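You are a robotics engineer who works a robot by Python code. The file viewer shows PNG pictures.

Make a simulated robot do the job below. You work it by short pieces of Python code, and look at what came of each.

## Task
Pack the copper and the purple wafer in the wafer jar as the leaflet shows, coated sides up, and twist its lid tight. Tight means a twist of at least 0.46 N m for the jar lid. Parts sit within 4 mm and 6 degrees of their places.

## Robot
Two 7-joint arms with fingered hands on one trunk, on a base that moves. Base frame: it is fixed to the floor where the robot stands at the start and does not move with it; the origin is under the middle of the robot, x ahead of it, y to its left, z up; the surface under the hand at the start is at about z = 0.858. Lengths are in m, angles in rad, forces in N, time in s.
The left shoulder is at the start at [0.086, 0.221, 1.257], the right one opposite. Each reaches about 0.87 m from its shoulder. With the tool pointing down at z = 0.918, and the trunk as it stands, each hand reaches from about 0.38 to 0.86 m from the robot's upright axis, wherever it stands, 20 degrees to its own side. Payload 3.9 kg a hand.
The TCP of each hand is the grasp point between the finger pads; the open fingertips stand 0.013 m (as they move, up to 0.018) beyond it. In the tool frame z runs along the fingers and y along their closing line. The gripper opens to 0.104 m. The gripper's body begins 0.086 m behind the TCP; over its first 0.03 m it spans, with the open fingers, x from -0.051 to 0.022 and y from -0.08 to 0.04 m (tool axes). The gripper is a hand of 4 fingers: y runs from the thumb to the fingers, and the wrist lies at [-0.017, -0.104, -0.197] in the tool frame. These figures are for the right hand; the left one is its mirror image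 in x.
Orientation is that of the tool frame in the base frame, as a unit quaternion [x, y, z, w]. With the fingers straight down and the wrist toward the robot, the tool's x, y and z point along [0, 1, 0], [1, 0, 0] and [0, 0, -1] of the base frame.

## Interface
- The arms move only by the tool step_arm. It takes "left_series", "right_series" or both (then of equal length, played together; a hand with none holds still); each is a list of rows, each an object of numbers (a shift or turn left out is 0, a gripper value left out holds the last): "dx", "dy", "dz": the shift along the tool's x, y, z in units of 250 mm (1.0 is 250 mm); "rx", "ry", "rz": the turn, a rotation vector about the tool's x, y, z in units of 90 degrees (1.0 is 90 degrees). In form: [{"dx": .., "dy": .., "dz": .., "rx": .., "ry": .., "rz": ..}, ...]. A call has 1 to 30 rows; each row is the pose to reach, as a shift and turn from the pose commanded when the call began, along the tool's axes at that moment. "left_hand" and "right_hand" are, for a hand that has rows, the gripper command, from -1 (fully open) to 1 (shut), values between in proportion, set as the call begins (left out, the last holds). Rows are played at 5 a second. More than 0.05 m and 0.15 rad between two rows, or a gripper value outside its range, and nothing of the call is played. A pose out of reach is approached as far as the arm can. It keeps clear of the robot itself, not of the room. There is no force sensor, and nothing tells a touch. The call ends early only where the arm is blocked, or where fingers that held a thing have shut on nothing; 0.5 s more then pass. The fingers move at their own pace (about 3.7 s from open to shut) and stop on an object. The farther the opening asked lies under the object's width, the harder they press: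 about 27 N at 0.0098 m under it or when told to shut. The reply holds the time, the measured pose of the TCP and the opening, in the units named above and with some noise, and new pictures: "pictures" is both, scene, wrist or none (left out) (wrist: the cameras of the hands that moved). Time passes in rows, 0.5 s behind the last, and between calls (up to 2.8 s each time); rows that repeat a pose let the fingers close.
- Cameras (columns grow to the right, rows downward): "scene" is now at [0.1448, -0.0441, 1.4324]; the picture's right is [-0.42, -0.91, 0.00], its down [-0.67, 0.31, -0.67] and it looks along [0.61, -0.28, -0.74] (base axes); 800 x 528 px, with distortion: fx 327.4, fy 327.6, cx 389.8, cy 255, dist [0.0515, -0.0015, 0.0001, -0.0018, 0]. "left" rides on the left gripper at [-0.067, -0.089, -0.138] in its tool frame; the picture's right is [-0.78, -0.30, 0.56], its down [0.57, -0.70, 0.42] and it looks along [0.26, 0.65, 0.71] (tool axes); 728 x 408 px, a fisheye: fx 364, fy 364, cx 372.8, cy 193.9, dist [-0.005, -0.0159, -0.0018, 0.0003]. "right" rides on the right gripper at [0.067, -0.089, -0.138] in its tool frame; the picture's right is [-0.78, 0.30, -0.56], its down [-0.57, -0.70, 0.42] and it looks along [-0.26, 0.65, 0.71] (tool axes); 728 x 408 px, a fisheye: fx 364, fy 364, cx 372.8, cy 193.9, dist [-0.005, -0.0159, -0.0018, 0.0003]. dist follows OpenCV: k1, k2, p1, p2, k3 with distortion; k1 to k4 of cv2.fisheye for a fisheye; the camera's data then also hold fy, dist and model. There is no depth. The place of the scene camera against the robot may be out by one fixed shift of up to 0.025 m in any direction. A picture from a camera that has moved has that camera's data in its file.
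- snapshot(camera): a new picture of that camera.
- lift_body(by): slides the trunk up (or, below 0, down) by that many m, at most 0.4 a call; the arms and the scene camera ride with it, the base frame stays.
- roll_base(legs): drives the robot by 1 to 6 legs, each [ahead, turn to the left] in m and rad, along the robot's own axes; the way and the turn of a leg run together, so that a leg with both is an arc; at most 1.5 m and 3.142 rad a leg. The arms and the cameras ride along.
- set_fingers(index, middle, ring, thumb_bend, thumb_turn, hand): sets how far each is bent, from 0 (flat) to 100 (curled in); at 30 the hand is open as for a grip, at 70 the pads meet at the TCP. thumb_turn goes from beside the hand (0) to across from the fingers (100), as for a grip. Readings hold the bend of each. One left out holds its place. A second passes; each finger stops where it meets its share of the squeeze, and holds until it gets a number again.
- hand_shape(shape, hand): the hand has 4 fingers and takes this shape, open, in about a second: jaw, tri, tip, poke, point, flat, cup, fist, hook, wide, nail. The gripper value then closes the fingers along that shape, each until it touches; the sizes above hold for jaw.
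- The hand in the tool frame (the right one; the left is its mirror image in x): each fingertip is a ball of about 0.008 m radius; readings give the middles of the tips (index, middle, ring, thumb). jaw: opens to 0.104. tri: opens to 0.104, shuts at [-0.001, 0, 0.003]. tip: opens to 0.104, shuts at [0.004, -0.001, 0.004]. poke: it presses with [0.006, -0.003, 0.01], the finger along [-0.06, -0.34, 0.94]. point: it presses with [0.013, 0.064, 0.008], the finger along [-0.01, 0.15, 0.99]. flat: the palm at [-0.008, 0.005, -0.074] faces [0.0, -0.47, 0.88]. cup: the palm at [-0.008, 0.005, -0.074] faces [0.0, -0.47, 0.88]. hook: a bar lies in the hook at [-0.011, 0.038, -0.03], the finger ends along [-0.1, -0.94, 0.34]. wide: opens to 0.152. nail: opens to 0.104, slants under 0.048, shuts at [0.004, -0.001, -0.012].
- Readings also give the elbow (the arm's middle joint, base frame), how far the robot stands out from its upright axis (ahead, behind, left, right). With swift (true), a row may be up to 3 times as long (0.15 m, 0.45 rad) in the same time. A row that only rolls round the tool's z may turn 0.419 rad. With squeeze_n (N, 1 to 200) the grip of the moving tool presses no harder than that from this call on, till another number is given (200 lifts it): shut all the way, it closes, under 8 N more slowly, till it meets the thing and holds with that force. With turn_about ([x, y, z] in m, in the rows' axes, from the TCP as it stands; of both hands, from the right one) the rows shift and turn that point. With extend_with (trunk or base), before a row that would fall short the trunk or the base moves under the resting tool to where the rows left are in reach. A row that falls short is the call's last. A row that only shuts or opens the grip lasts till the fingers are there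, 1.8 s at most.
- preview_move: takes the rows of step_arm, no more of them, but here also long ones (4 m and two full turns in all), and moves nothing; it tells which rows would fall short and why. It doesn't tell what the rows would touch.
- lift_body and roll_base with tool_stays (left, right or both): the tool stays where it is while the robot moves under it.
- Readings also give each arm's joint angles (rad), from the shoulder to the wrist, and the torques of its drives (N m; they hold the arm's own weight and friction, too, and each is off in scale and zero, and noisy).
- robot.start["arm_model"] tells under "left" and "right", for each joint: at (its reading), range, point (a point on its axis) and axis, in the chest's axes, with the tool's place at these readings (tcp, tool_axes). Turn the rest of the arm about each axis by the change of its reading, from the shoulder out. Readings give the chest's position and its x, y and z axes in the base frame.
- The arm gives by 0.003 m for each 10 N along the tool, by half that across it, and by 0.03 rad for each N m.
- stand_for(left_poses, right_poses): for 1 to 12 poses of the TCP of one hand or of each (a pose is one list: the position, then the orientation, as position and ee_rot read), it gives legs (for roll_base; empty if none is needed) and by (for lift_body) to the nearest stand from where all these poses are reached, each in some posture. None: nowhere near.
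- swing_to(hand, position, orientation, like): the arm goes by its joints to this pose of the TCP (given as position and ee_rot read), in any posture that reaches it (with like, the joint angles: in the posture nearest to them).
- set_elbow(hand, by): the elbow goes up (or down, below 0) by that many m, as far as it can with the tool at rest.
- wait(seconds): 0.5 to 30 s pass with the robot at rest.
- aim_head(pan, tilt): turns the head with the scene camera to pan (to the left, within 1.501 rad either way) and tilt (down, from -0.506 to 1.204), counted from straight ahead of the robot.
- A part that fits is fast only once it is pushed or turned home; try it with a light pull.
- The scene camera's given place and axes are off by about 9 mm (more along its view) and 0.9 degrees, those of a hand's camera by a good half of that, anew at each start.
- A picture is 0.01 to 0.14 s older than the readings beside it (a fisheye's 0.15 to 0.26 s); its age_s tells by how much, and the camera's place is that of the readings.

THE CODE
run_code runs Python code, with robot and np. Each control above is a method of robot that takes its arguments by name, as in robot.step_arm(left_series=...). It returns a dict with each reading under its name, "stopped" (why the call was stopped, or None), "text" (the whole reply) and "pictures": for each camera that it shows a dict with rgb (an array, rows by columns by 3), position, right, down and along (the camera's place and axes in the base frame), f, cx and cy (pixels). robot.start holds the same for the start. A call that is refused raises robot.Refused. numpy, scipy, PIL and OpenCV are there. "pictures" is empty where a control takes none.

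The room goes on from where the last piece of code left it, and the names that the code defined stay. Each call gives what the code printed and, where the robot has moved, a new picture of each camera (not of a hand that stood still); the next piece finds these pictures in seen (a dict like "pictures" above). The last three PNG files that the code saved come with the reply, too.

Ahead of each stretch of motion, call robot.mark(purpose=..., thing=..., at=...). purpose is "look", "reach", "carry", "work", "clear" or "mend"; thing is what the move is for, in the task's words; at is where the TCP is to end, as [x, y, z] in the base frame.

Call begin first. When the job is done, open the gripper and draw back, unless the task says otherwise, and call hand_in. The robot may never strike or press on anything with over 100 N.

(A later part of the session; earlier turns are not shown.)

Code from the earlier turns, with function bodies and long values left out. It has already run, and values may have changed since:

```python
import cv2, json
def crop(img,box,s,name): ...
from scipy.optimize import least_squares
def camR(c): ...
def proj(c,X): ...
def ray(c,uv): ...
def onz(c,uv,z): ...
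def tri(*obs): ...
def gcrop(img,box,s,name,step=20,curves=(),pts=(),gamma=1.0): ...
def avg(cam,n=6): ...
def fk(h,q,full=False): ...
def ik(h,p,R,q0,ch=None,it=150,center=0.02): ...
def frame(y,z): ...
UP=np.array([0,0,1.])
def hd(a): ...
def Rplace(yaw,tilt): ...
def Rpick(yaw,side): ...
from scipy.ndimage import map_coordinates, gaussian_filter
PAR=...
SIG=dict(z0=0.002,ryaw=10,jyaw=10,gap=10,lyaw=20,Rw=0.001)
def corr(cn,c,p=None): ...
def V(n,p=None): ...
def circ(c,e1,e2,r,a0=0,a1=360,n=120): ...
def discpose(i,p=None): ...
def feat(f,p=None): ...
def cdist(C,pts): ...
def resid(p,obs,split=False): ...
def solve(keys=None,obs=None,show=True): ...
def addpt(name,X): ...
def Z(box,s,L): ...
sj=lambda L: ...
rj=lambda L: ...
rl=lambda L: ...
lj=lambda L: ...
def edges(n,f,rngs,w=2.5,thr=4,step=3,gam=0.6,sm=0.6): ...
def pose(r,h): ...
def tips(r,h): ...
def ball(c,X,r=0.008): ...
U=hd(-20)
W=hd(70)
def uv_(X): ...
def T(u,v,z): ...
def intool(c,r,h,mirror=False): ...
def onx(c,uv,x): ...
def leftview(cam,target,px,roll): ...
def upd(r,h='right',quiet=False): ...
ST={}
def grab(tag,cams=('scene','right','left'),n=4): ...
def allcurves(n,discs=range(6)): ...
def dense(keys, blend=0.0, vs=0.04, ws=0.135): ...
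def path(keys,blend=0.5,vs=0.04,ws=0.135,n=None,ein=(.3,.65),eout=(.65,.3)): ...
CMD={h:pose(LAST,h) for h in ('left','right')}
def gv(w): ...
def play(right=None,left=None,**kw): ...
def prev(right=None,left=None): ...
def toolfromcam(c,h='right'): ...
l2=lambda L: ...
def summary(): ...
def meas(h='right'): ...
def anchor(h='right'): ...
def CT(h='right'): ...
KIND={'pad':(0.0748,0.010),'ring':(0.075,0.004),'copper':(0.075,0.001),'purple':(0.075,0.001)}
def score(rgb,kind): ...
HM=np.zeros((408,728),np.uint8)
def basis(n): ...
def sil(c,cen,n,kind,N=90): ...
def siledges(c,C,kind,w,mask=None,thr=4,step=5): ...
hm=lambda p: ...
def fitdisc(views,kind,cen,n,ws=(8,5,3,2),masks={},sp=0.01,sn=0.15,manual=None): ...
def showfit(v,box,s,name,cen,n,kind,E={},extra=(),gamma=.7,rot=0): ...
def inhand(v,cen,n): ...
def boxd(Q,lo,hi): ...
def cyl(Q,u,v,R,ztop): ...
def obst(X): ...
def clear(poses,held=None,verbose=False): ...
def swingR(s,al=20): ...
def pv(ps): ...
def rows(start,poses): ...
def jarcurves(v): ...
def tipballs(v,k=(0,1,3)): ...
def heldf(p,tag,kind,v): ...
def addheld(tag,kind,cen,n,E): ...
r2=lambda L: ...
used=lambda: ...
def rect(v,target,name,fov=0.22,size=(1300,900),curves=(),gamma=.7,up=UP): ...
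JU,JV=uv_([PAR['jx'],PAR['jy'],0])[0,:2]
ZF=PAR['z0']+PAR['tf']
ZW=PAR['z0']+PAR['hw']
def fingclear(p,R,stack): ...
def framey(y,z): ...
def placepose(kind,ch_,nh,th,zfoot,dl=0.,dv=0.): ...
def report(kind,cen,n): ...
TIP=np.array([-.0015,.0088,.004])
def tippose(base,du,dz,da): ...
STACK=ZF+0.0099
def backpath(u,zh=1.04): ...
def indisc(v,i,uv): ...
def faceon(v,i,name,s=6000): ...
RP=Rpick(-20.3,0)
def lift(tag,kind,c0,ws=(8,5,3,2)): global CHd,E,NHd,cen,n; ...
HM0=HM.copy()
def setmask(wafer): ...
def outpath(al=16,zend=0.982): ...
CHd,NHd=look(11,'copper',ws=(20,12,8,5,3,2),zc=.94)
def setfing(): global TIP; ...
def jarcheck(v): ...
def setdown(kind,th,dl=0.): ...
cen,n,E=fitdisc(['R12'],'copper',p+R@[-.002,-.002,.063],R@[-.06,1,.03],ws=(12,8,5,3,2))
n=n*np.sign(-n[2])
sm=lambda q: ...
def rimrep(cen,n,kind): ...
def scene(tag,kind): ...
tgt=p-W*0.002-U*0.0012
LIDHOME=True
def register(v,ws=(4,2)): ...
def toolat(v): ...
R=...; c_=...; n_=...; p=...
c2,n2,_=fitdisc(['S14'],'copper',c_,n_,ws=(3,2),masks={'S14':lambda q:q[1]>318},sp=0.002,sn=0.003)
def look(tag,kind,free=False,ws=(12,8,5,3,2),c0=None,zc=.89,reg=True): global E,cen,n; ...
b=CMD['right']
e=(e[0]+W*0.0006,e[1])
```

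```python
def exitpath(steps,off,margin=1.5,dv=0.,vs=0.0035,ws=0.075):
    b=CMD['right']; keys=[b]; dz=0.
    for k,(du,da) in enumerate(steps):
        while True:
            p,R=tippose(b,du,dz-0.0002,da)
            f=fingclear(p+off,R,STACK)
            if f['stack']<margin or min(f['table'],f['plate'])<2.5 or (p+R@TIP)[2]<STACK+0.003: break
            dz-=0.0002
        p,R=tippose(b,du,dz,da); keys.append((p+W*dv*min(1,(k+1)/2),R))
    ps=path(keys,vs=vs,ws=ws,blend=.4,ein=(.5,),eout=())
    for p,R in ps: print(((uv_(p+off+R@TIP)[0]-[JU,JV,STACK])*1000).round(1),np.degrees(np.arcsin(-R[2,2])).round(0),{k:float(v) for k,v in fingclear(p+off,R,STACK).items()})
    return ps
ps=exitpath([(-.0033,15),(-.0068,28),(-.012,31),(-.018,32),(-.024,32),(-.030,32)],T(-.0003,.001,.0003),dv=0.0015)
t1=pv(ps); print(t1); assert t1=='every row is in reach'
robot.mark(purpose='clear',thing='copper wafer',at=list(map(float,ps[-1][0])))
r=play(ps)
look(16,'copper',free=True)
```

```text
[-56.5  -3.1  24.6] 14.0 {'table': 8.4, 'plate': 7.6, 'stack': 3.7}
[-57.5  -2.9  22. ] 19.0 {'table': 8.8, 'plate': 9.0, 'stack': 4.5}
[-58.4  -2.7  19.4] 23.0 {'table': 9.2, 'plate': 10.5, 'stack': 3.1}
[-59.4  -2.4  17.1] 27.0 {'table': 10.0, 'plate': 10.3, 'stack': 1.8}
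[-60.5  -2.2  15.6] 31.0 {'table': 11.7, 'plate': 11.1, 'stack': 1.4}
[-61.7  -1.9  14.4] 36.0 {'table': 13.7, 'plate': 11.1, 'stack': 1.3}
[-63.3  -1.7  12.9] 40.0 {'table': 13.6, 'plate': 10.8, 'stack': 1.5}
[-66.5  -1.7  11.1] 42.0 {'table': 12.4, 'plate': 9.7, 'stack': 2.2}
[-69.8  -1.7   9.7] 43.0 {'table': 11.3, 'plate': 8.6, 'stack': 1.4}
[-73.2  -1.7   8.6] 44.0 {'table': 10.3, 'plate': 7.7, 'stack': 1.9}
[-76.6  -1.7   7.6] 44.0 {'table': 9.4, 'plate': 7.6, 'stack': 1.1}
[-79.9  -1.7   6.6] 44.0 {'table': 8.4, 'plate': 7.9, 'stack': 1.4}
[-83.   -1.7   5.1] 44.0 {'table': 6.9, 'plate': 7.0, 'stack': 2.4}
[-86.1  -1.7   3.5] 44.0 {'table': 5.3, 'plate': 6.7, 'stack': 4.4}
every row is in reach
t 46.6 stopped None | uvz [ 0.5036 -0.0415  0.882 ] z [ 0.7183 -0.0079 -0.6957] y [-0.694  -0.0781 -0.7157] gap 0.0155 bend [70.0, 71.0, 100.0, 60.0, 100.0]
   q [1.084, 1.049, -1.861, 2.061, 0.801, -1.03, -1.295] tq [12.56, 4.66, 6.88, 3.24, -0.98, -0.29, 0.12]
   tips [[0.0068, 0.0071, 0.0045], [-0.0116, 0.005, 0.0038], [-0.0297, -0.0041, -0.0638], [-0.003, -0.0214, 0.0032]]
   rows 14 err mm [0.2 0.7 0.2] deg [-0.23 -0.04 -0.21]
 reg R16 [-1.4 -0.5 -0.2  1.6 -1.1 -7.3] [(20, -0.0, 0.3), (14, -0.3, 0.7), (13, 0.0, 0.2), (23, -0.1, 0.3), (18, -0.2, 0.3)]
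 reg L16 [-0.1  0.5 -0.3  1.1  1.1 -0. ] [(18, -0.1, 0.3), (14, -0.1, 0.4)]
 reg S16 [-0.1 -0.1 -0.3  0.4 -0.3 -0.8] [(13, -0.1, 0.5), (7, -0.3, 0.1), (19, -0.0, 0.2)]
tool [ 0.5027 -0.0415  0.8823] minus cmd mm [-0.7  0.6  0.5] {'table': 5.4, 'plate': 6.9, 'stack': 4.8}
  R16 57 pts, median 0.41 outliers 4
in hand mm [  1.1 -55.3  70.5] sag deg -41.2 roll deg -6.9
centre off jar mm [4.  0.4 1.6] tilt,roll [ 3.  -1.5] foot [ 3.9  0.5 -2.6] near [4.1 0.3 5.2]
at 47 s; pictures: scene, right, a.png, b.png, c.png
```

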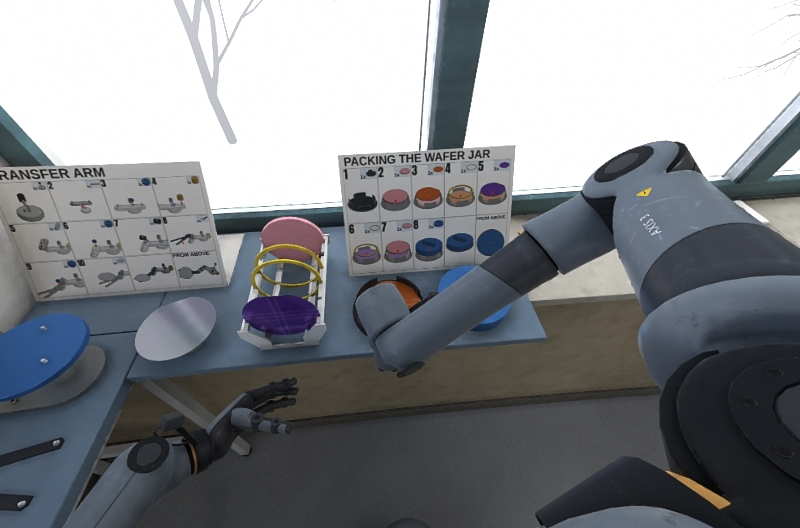

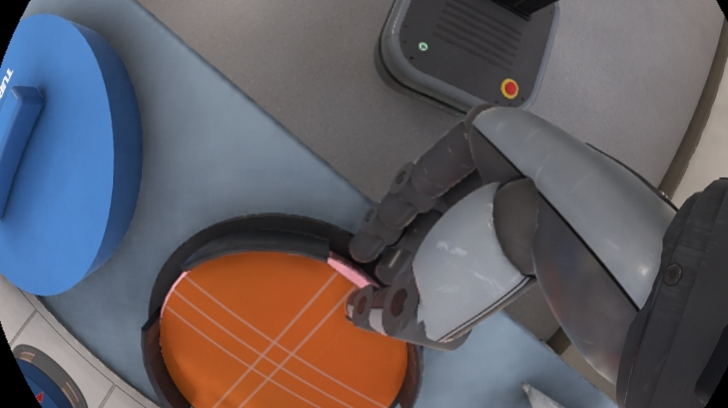

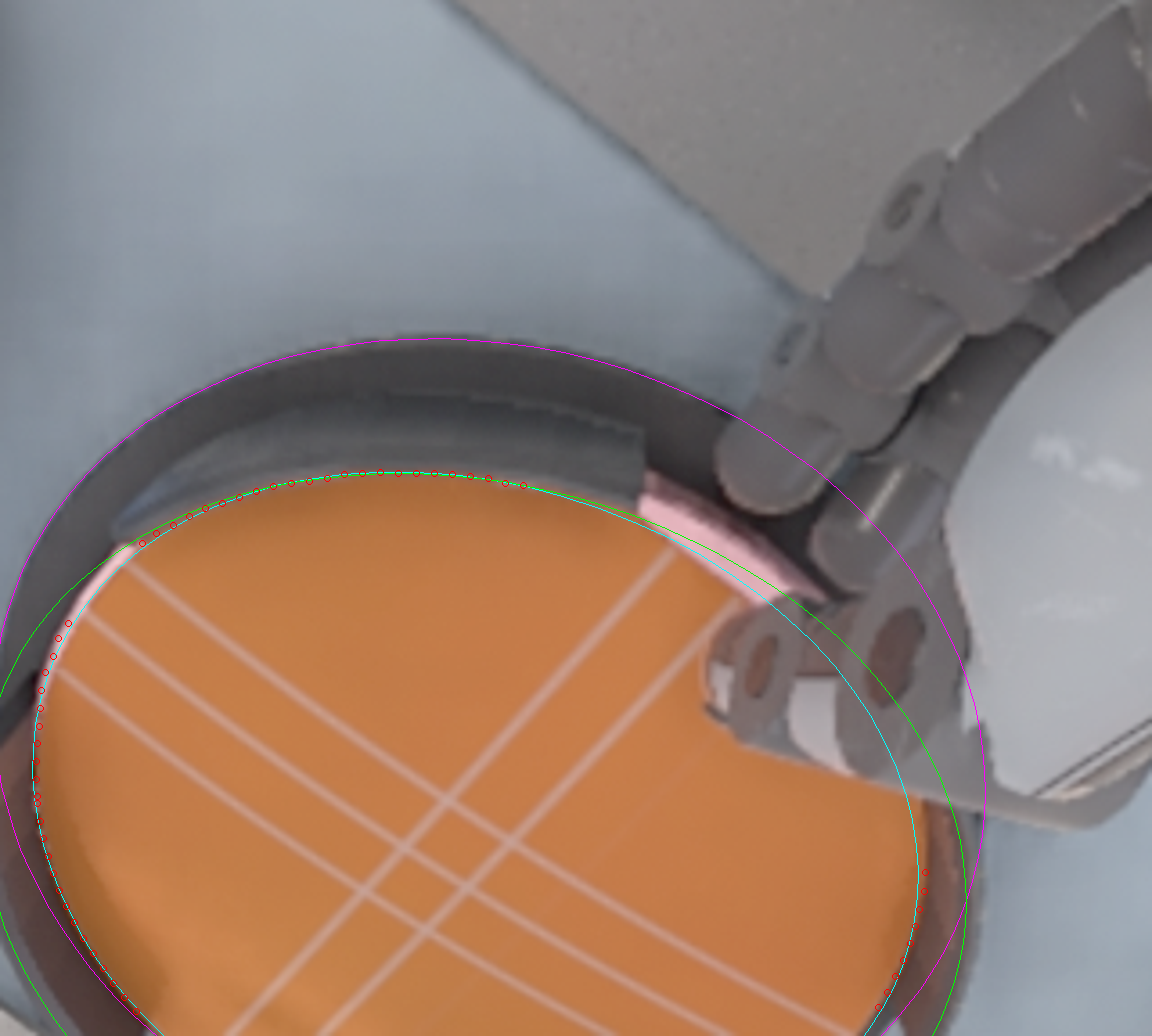

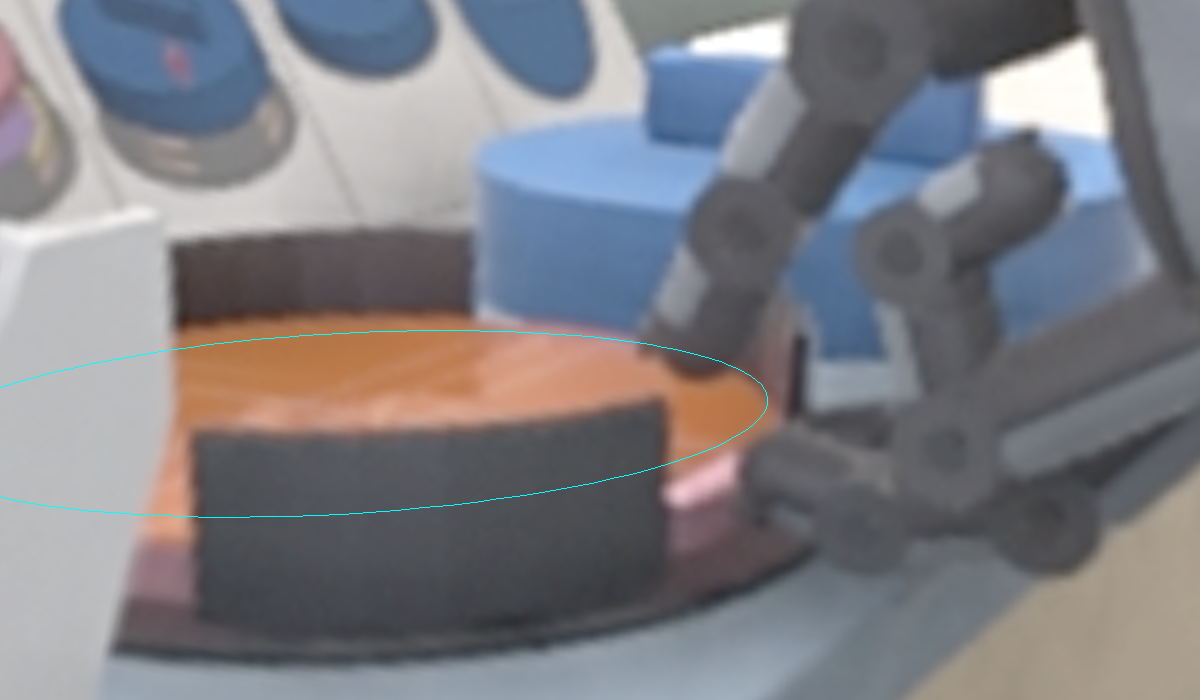

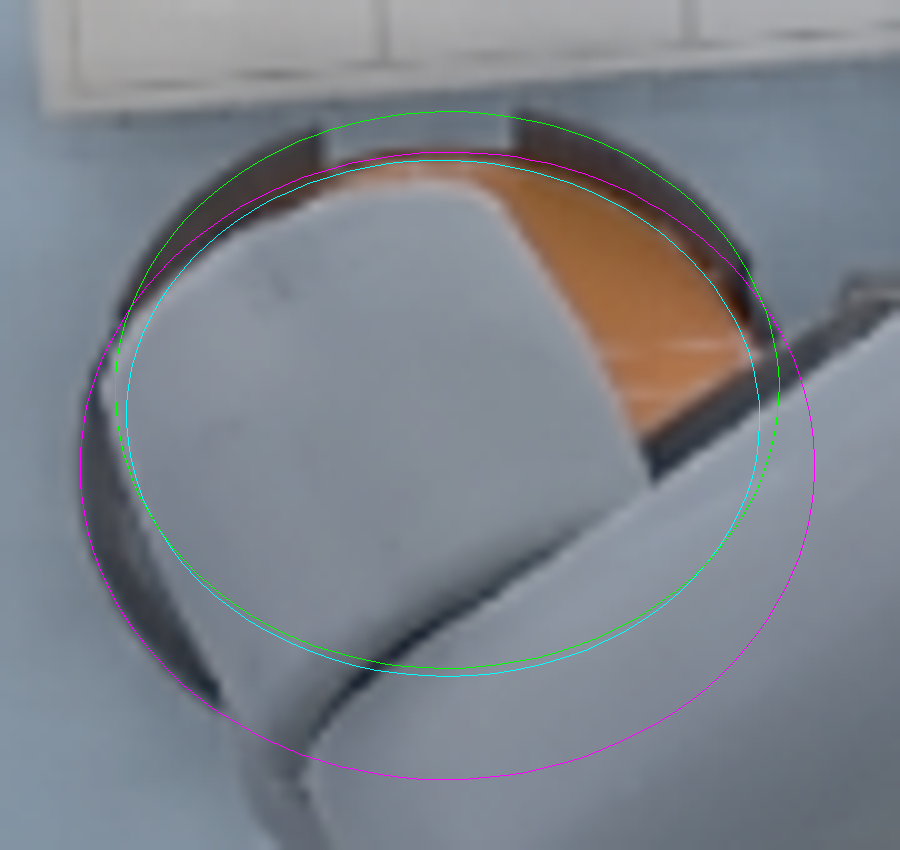

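```python
ct=CT(); rr=ray(ct,(358.8,257))[0]; c_=np.array([-.002,-.0022,.0625]); n_=np.array([-.068,1,.026]); print('index contact in tool',ct['position']+rr*((c_-ct['position'])@n_)/(rr@n_))
robot.mark(purpose='reach',thing='first yellow ring',at=list(map(float,T(.6275,.186,1.02))))
ps=backpath(.6275,1.042); clear(ps); t1=pv(ps); print(t1)
assert t1=='every row is in reach'
r=play(ps,right_hand=gv(0.020))
grab(17)
def wallmask(v,z):
    c=V(v)
    def m(q):
        X=onz(c,q,z)[0]; Y=onz(c,q,ZW+0.001)[0]
        for s in np.linspace(0,1,8):
            Q=uv_(X+(Y-X)*s)[0]; rr=np.hypot(Q[0]-JU,Q[1]-JV); a=np.degrees(np.arctan2(Q[1]-JV,Q[0]-JU))%90
            if s>0.4 and rr>0.0755 and 15<a<75 and np.hypot(*(uv_(Y)[0,:2]-[JU,JV]))>np.hypot(*(uv_(X)[0,:2]-[JU,JV])): return True
        return False
    return m
def flatfit(views,kind,ztop,flat=False):
    Rr,t=KIND[kind]; x=np.zeros(2); f=lambda x:T(JU+x[0],JV+x[1],ztop-t/2)
    for w in (3,2):
        Ed={}
        for v in views:
            wm=wallmask(v,ztop); c=V(v)
            m=lambda q:wm(q) or (v[0]=='R' and hm(q)) or (flat and uv_(onz(c,q,ztop))[0,0]<JU-.064)
            Ed[v]=siledges(c,sil(c,f(x),UP,kind),kind,w,m,step=3)
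        F=lambda x:np.concatenate([cdist(sil(V(v),f(x),UP,kind),Ed[v]) for v in views if len(Ed[v])])
        x=least_squares(F,x,loss='cauchy',f_scale=.5,x_scale=.001).x
    print(kind,views,'off centre mm',(x*1000).round(1),len(F(x)),'pts, median px',np.median(np.abs(F(x))).round(2)); return f(x)
register('S17'); flatfit(['S17'],'copper',STACK+.001,True); flatfit(['R16'],'copper',STACK+.001,True)
c=V('R17'); gcrop(c['rgb'],(120,130,480,408),3.8,'a.png',0,[proj(c,feat(f)) for f in (('disc',2,1),('disc',2,-1,1),('disc',3,1),('disc',0,1))],gamma=.7)
c=V('S17'); gcrop(c['rgb'],(345,265,435,350),10,'b.png',0,gamma=.7)
print(uv_(toolat('R17')[0]))
```

```text
index contact in tool [0.0077 0.     0.0024]
clearance mm,row {'rack': (76, 4), 'table': (18, 0), 'discs': (0, 24), 'leaflet': (150, 24), 'jar': (-13, 0), 'lid': (111, 0), 'left': (103, 0)} rows 25
every row is in reach
t 52.0 stopped None | uvz [0.6277 0.1887 1.0411] z [-0.0084 -0.0015 -1.    ] y [ 1.     -0.0036 -0.0084] gap 0.0212 bend [63.0, 63.0, 95.0, 62.0, 100.0]
   q [1.061, 0.548, -1.216, 1.536, 0.539, -1.456, 1.58] tq [18.88, 3.37, 8.88, 2.66, -1.49, 0.12, 0.06]
   tips [[0.0079, 0.0181, 0.0042], [-0.0114, 0.0166, 0.0049], [-0.0293, -0.0074, -0.0531], [-0.0001, -0.019, 0.0035]]
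   rows 25 err mm [ 0.2  1.7 -0.9] deg [-0.08  0.48  0.1 ]
 reg S17 [ 0.   0.2 -0.3 -0.4 -0.3 -1.9] [(19, -0.0, 0.1), (14, -0.3, 0.1), (14, -0.2, 0.2)]
copper ['S17'] off centre mm [1.3 0.6] 33 pts, median px 0.12
copper ['R16'] off centre mm [1.  0.7] 57 pts, median px 0.1
[[0.6272 0.1873 1.0415]]
at 52 s; pictures: scene, right, a.png, b.png
```

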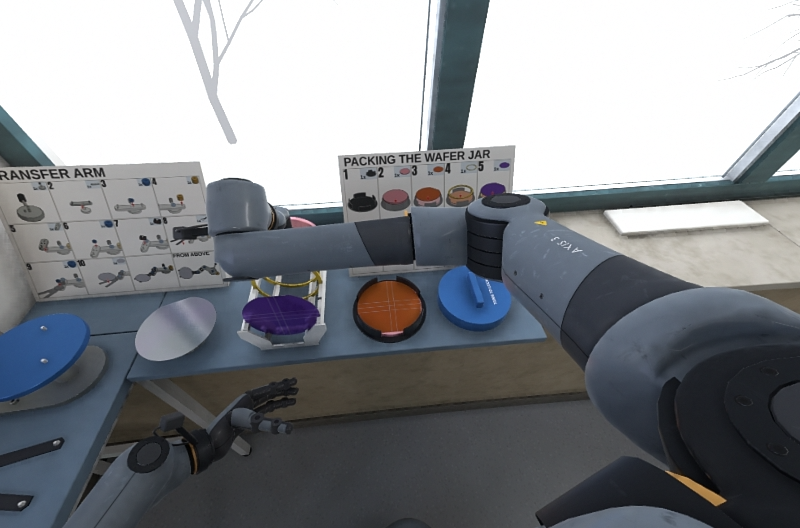

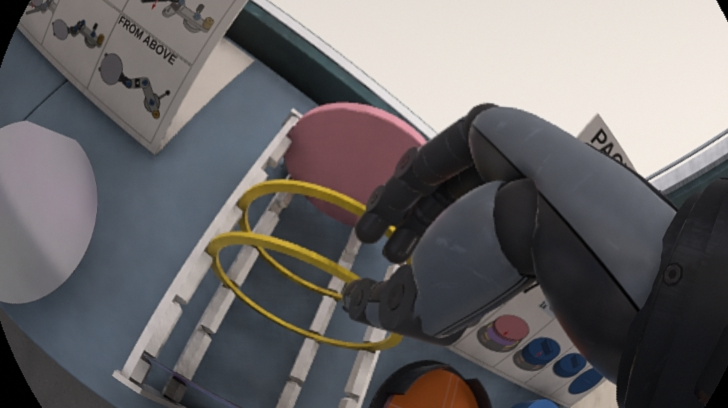

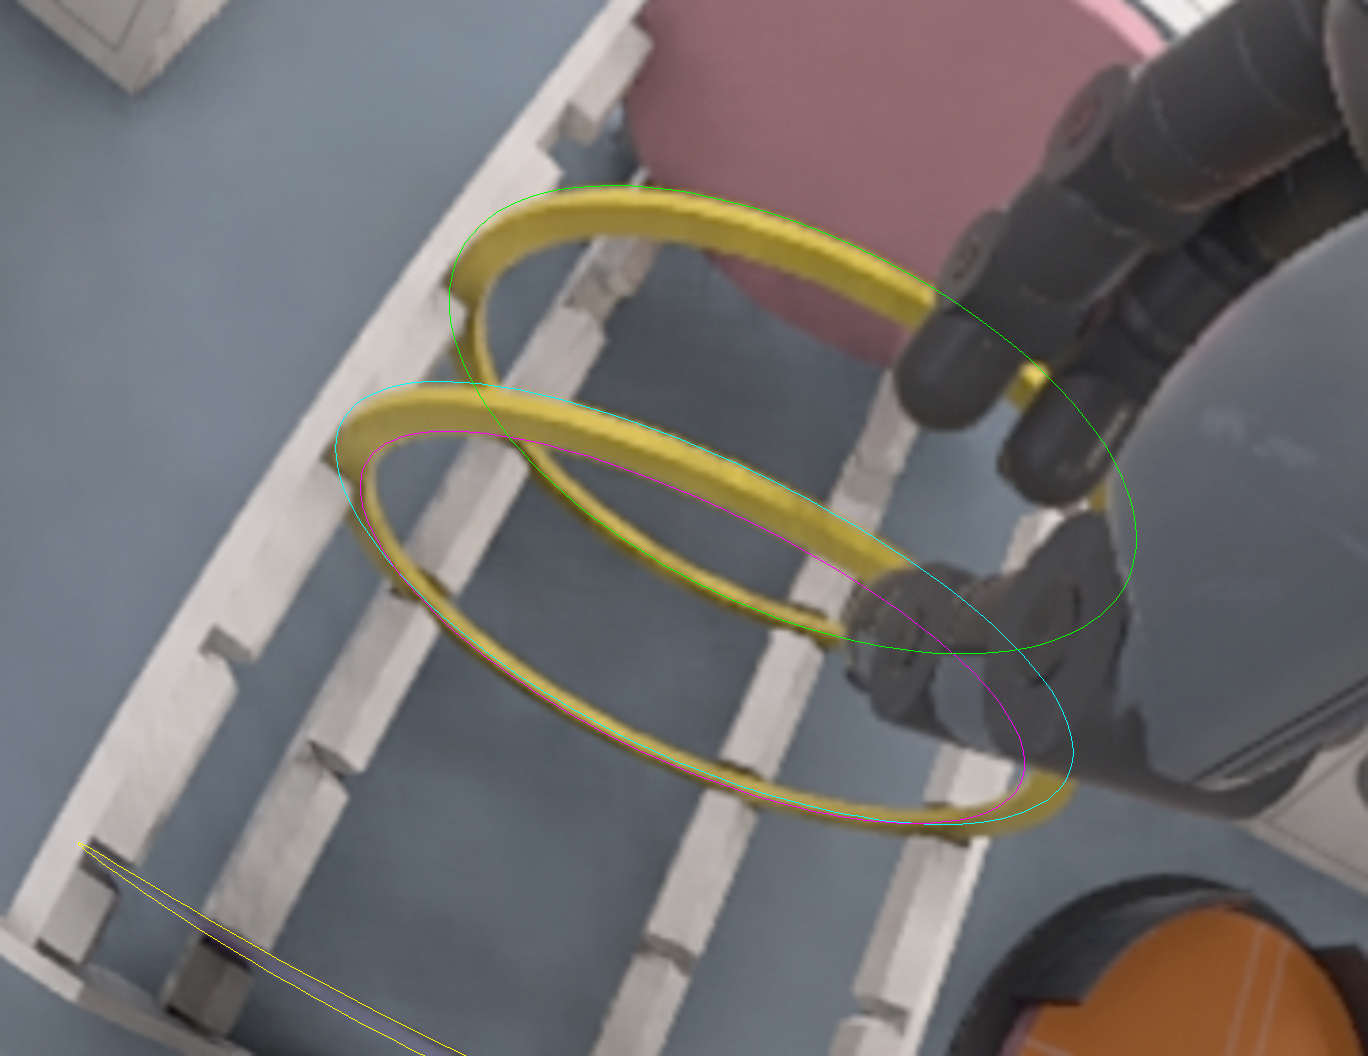

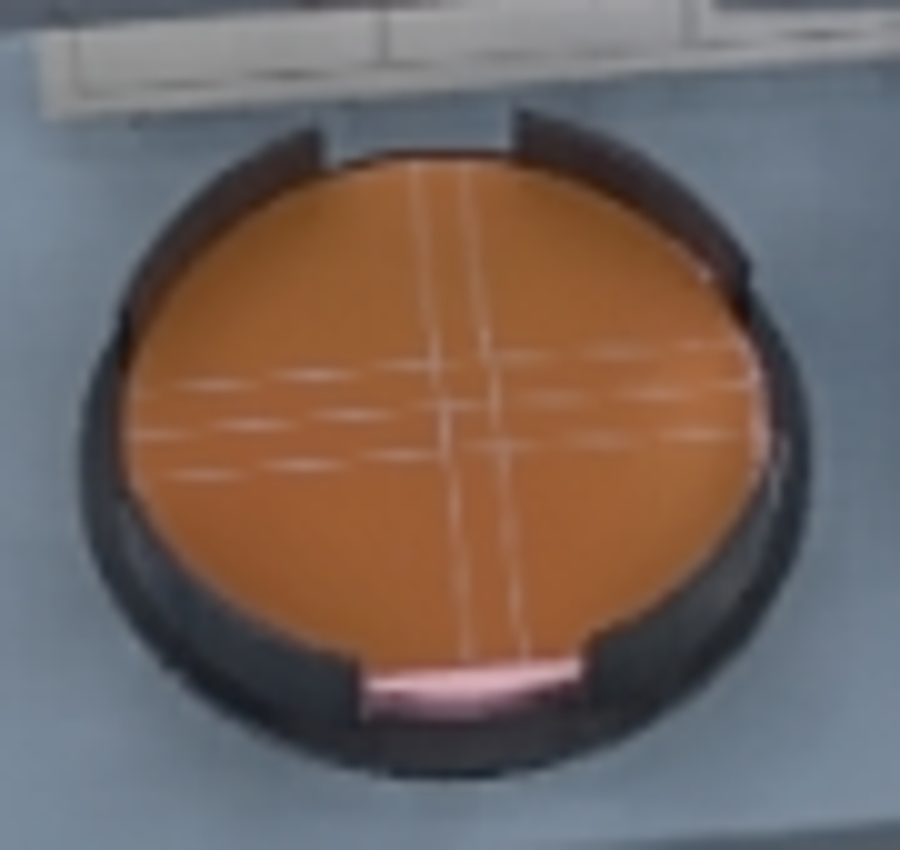

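```python
STACK=ZF+0.0099+0.001
KIND['ring']=(0.0745,0.0035); setmask(False)
def relfit(tag,kind,i):
    v='R%s'%tag; c_,n_,_,_=discpose(i); c_,n_,E_=fitdisc([v],kind,c_,n_,ws=(4,3,2),sp=0.002,sn=0.02); ch_,nh=inhand(v,c_,n_); D=framey(nh,[0,0,1]); top=ch_-D[:,2]*KIND[kind][0]
    print('top in tool mm',(top*1000).round(1),'world',uv_(c_)); showfit(v,(160,150,470,408),4,'a.png',c_,n_,kind,E_,tipballs(v)); return top
top=relfit(17,'ring',2)
want=np.array([-.001,-.0015,-.0016])
p,R=CMD['right']; t_rel=p+R@(top-want); t_abs=T(.6268+.0015,.1858+.001,1.0203-.0016)
print(uv_(t_rel),uv_(t_abs)); assert np.linalg.norm(t_rel-t_abs)<0.003
r=play(path([CMD['right'],((t_rel+t_abs)/2,RP)],vs=0.02,ein=(.5,),eout=(.7,.3,.1)))
grab(18,('right',)); top=relfit(18,'ring',2)
```

```text
R17 66 pts, median 0.24 outliers 2
in hand mm [-2.4  0.2 93.3] sag deg 1.2 roll deg 0.2
top in tool mm [-2.4 -1.3 18.8] world [[0.627  0.1847 0.9482]]
[[0.6277 0.1856 1.0216]] [[0.6283 0.1868 1.0187]]
Traceback (most recent call last):
  File "code36", line 10, in <module>
    print(uv_(t_rel),uv_(t_abs)); assert np.linalg.norm(t_rel-t_abs)<0.003
                                         ^^^^^^^^^^^^^^^^^^^^^^^^^^^^^^^^^
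AssertionError
at 52 s; pictures: a.png
```

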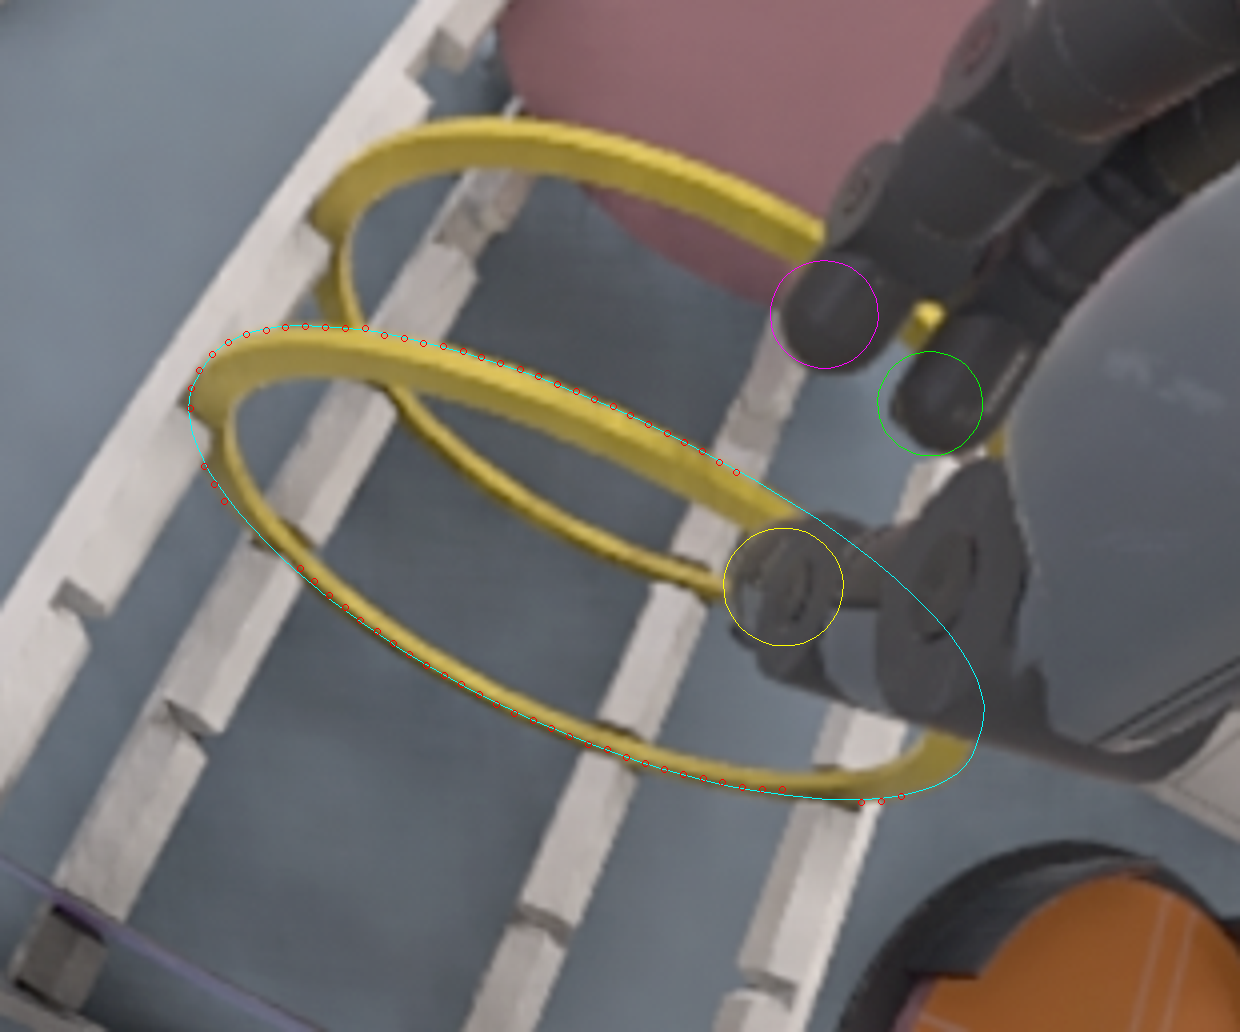

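```python
def score(rgb,kind):
    a=gaussian_filter(rgb.astype(float),(.6,.6,0)); R,G,B=a[...,0],a[...,1],a[...,2]
    if kind=='ring': return np.clip(200*((R+G)/2-B)/(R+G+B+20),-100,55)
    return {'pad':R-G,'copper':R-(G+B)/2,'purple':(R+B)/2-G}[kind]
top=relfit(17,'ring',2)
r=play(path([CMD['right'],(T(.628,.1862,1.019),RP)],vs=0.02,ein=(.5,),eout=(.7,.3,.1)))
grab(18,('right',)); top=relfit(18,'ring',2); print(uv_(toolat('R18')[0]))
```

```text
R17 68 pts, median 0.25 outliers 2
in hand mm [-2.8  0.8 95.1] sag deg 0.3 roll deg -0.0
top in tool mm [-2.8  0.5 20.6] world [[0.6276 0.1843 0.9465]]
t 53.0 stopped None | uvz [0.6291 0.1877 1.0195] z [-0.0056 -0.001  -1.    ] y [ 0.9999 -0.0091 -0.0056] gap 0.0212 bend [63.0, 63.0, 95.0, 62.0, 100.0]
   q [1.056, 0.536, -1.258, 1.497, 0.531, -1.414, 1.607] tq [18.03, 3.16, 8.94, 2.99, -1.57, 0.05, 0.16]
   tips [[0.0079, 0.0181, 0.0042], [-0.0114, 0.0166, 0.0049], [-0.0293, -0.0074, -0.0531], [-0.0001, -0.019, 0.0035]]
   rows 4 err mm [1.1 1.5 0.5] deg [-0.06  0.32 -0.22]
  R18 76 pts, median 0.35 outliers 6
in hand mm [-1.7 -0.3 75.4] sag deg 0.2 roll deg 0.3
top in tool mm [-1.7 -0.6  0.9] world [[0.6294 0.1861 0.9433]]
[[0.63   0.1879 1.0187]]
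at 53 s; pictures: scene, right, a.png
```

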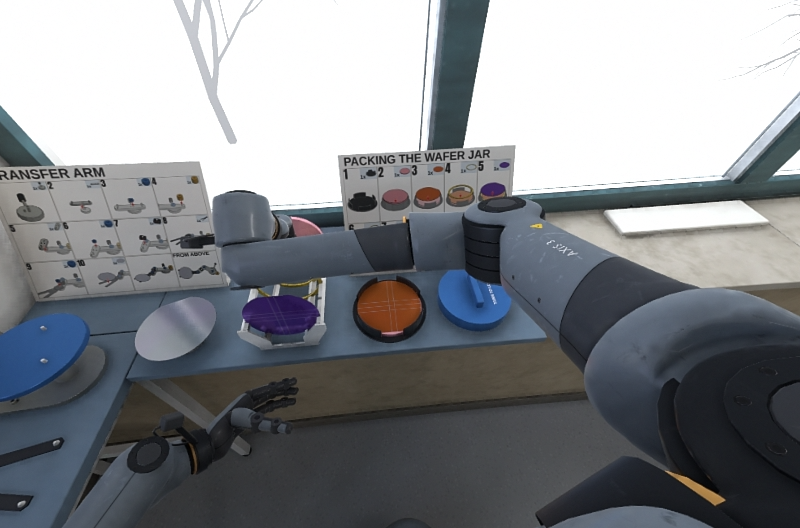

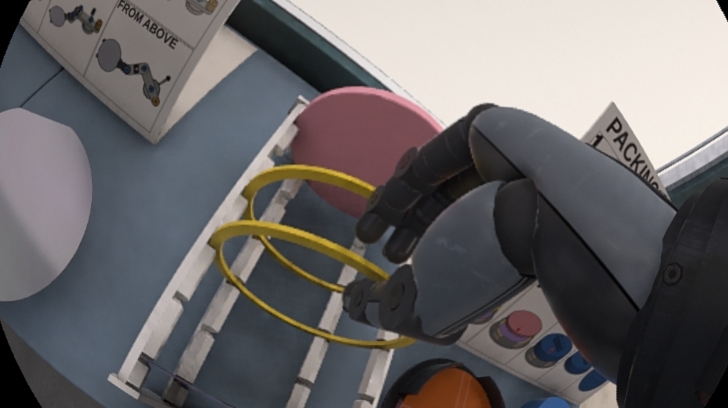

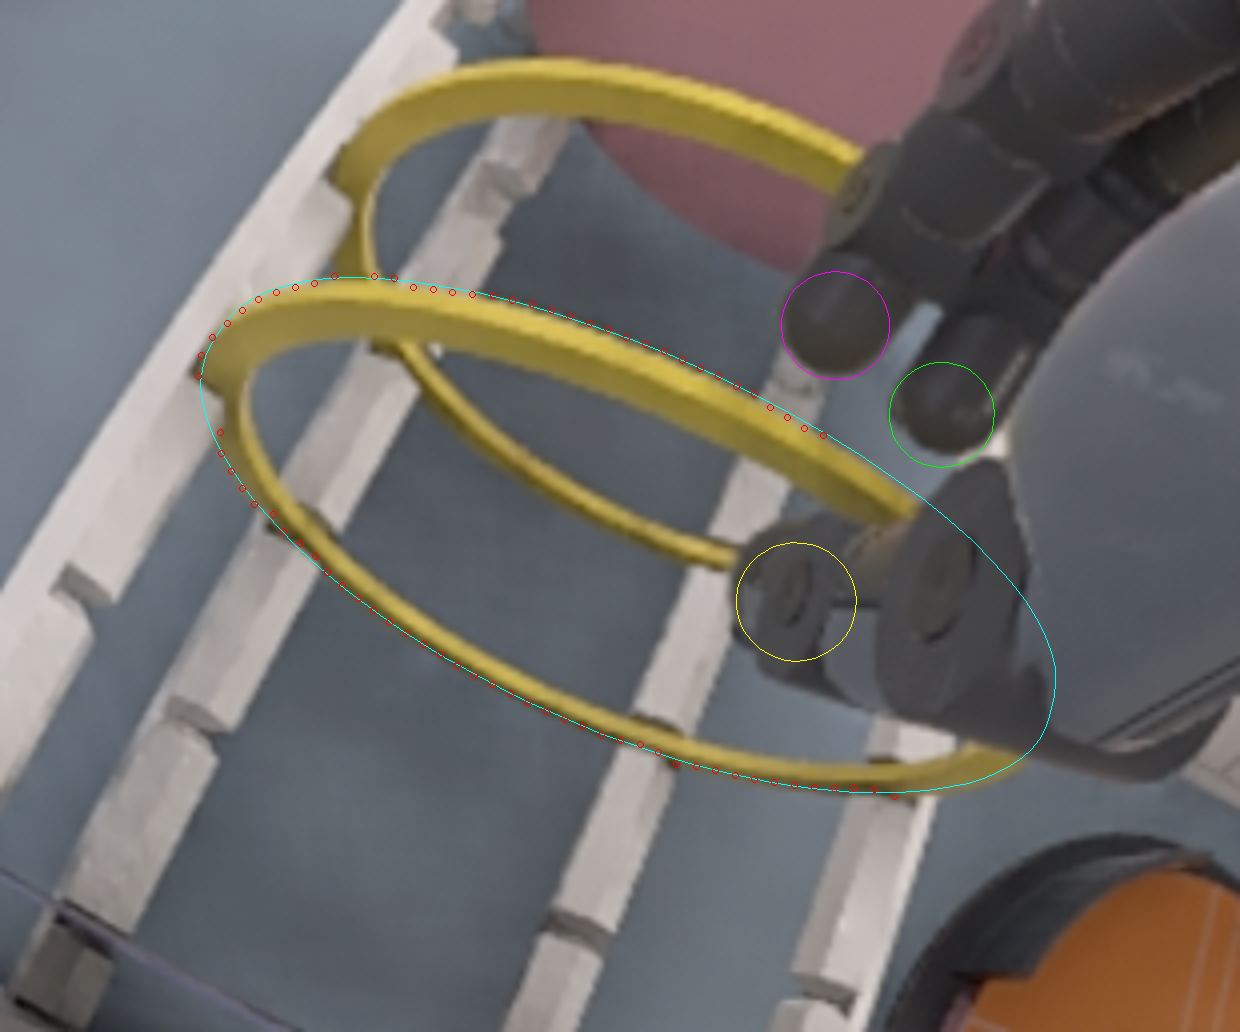

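```python
def refine(c,pts,cen2,sgn=1,din=1.8,dout=2.3):
    img=c['rgb'].astype(float); out=[]; C=cen2
    for q in pts:
        j=np.linalg.norm((C[:-1]+C[1:])/2-q,axis=1).argmin(); t=C[j+1]-C[j]; t/=np.linalg.norm(t); nr=np.array([-t[1],t[0]]); nr*=np.sign(nr@(q-C.mean(0)))*sgn
        ok=True
        for it in range(2):
            s=np.arange(-din,dout+.01,.1); Q=q+np.outer(s,nr); pr=np.stack([map_coordinates(img[...,k],[Q[:,1],Q[:,0]],order=1) for k in range(3)],1)
            d=pr[-1]-pr[0]
            if np.linalg.norm(d)<18: ok=False; break
            a=np.clip((pr-pr[0])@d/(d@d),0,1); q=q+nr*(s[-1]-a.mean()*(s[-1]-s[0]))
        if ok: out.append(q)
    return np.array(out).reshape(-1,2)
def ringcurve(c,cen,n,R,t,inner):
    e1,e2=basis(n); C=circ(cen,e1,e2,R,n=140); cam=c['position']; s=-np.sign((cam-cen)@n)*np.sign(((cam-C)*(C-cen)).sum(1))*(-1 if inner else 1)
    return proj(c,C+np.outer(s,n)*t/2)
def ringedges(v,cen,n,dims,mask,w=2.5):
    c=V(v); Co=ringcurve(c,cen,n,dims[0],dims[2],0); Ci=ringcurve(c,cen,n,dims[1],dims[2],1)
    A=refine(c,siledges(c,Co,'ring',w,mask,step=4),Co)
    B=np.array([q for q in Ci[:-1] if not mask(q) and 4<q[1]<c['rgb'].shape[0]-5]); B=refine(c,refine(c,B,Ci,-1),Ci,-1)
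    return A,B
RD=np.array([0.0745,0.0667,0.0035])
def ringfit(v,cen0,n0,mask=None,sp=0.01,sn=0.1,freedims=False):
    mask=mask or hm; c=V(v); e1,e2=basis(n0); x=np.zeros(7)
    def un(x):
        m=n0+e1*x[3]+e2*x[4]; return cen0+x[:3],m/np.linalg.norm(m),RD+np.r_[0,x[5:]]
    for it in range(3):
        A,B=ringedges(v,*un(x),mask)
        def F(x):
            ce,nn,d=un(x); return np.r_[cdist(ringcurve(c,ce,nn,d[0],d[2],0),A),cdist(ringcurve(c,ce,nn,d[1],d[2],1),B),x[:3]/sp,x[3:5]/sn,x[5:]/(0.005 if freedims else 1e-5)]
        x=least_squares(F,x,loss='soft_l1',f_scale=.3,x_scale=[.001]*3+[.01]*2+[.001]*2).x
    print('  ring fit',len(A),len(B),'median',np.median(np.abs(F(x)[:-7])).round(2),'dims',un(x)[2]); return un(x)[0],un(x)[1],{v:np.vstack([A,B])}
for tag in (17,18):
    v='R%d'%tag; c_,n_,_,_=discpose(2); c_,n_,E_=fitdisc([v],'ring',c_,n_,ws=(4,3),sp=0.002,sn=0.02); c_,n_,E_=ringfit(v,c_,n_,freedims=True); ch_,nh=inhand(v,c_,n_); print('top',(ch_-framey(nh,[0,0,1])[:,2]*.0745)*1000,uv_(c_))
showfit(v,(190,190,440,370),5,'a.png',c_,n_,'ring',E_,tipballs(v))
```

```text
R17 71 pts, median 0.26 outliers 5
  ring fit 87 100 median 0.26 dims [0.0745 0.0651 0.0022]
in hand mm [-1.3 -1.8 89.7] sag deg 0.7 roll deg 0.1
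top [-1.2765 -2.739  15.1754] [[0.625  0.1859 0.9518]]
  R18 76 pts, median 0.35 outliers 7
  ring fit 93 90 median 0.26 dims [0.0745 0.0652 0.0022]
in hand mm [-0.7 -3.7 68.5] sag deg 0.8 roll deg 0.5
top [-0.7052 -4.7214 -5.9497] [[0.6261 0.1872 0.9502]]
at 53 s; pictures: a.png
```

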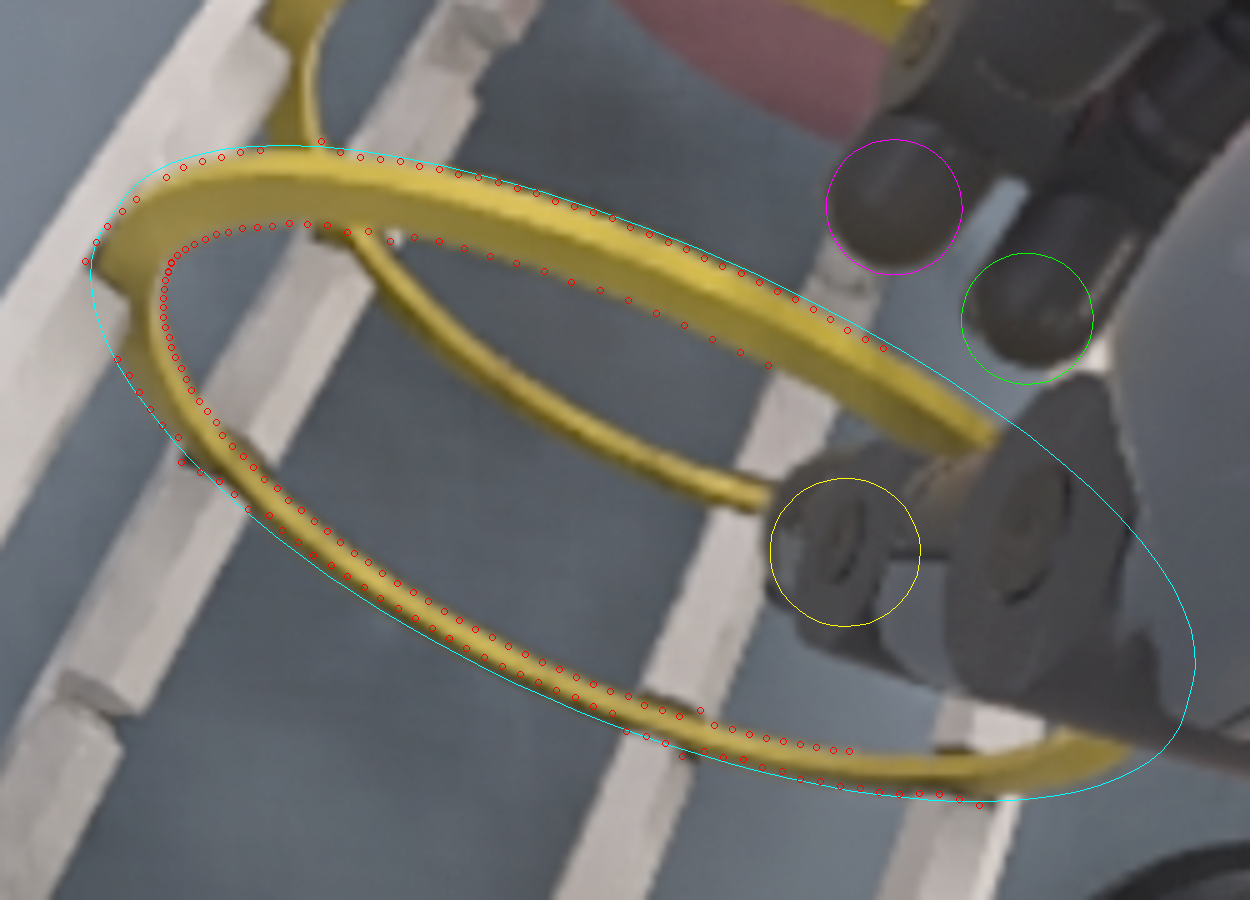

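```python
r=play([CMD['right']],right_hand=1.0,squeeze_n=8)
grab(19,('right',))
c=V('R19'); gcrop(c['rgb'],(190,170,450,370),5,'a.png',0,[proj(c,feat(f)) for f in (('disc',2,1),('disc',2,-1,1))]+tipballs('R19'),gamma=.7)
```

```text
t 54.9 stopped None | uvz [0.6291 0.1878 1.0196] z [-0.0056 -0.001  -1.    ] y [ 0.9999 -0.0091 -0.0056] gap 0.0016 bend [71.0, 71.0, 99.0, 68.0, 100.0]
   q [1.056, 0.536, -1.258, 1.499, 0.529, -1.414, 1.607] tq [18.31, 3.43, 9.01, 2.98, -1.46, 0.03, 0.11]
   tips [[0.0064, 0.0052, 0.0039], [-0.0116, 0.0058, 0.0036], [-0.0295, -0.0067, -0.0589], [0.0007, -0.0105, 0.0023]]
   rows 1 err mm [1.1 1.6 0.6] deg [-0.06  0.32 -0.22]
at 55 s; pictures: scene, right, a.png
```

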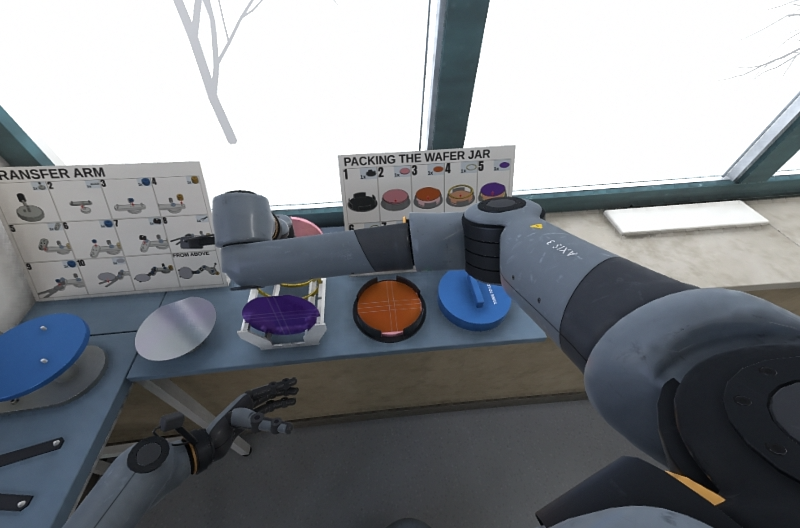

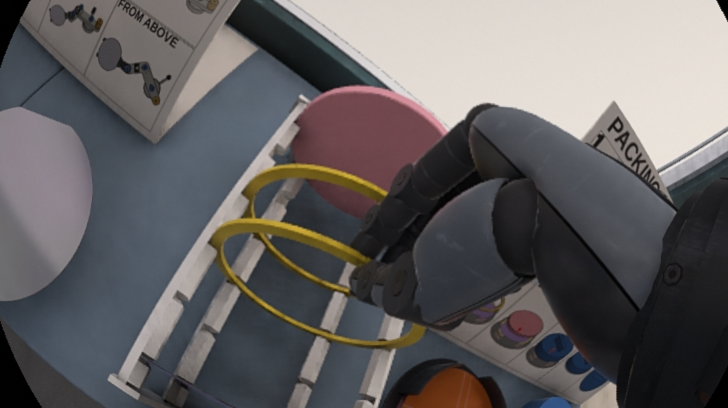

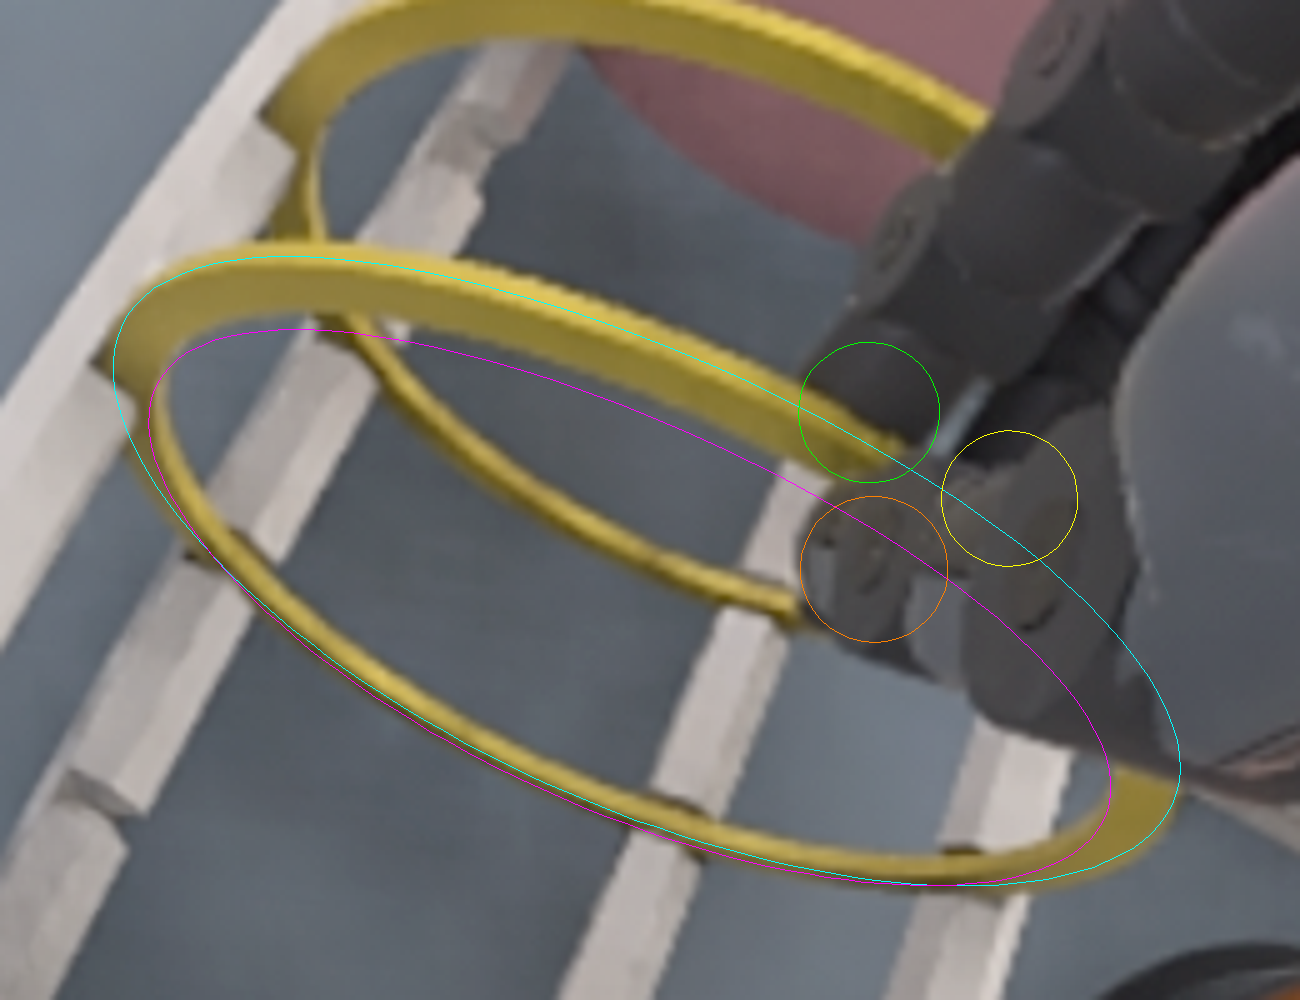

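```python
robot.mark(purpose='carry',thing='first yellow ring',at=list(map(float,T(.518,JV,.9))))
HMC=np.zeros((408,728),np.uint8); cv2.fillPoly(HMC,[np.array([(343,285),(348,264),(380,256),(403,250),(413,236),(470,100),(728,100),(728,408),(600,408),(540,305),(440,330),(383,318),(350,304)])],1); HMO=HM0.copy()
def setmask(wafer,opened=False):
    HM[:]=HMO if opened else HMC
    if wafer: HM[205:270,300:420]=1
setmask(False)
lift(20,'ring',np.array([-.001,-.0025,.0725]))
c_,n_,E_=ringfit('R20',cen,n,freedims=True); inhand('R20',c_,n_)
INRACK=[0,3,5]
ps=outpath(12,0.965); clear(ps,(CHd,NHd)); print(pv(ps))
```

```text
t 56.7 stopped None | uvz [0.63   0.1874 1.1117] z [-0.0056 -0.001  -1.    ] y [ 0.9999 -0.0091 -0.0056] gap 0.0015 bend [71.0, 71.0, 100.0, 68.0, 100.0]
   q [1.147, 0.592, -1.143, 1.611, 0.635, -1.567, 1.543] tq [18.78, 3.96, 9.29, 2.5, -1.43, -0.01, 0.05]
   tips [[0.0064, 0.0052, 0.0039], [-0.0105, 0.006, 0.0027], [-0.0294, -0.004, -0.0636], [0.0003, -0.0089, 0.0019]]
   rows 7 err mm [ 2.   1.2 -2.3] deg [-0.06  0.32 -0.22]
  R20 94 pts, median 0.3 outliers 1
in hand mm [-1.5 -4.5 72.1] sag deg -2.8 roll deg -1.2
  ring fit 116 113 median 0.16 dims [0.0745 0.0662 0.0031]
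in hand mm [-1.2 -5.3 71.3] sag deg -2.7 roll deg -1.1
clearance mm,row {'rack': (33, 0), 'table': (68, 25), 'discs': (40, 0), 'leaflet': (58, 25), 'jar': (38, 25), 'lid': (51, 23), 'left': (118, 25)} rows 26
every row is in reach
at 57 s; pictures: scene, right, a.png
```

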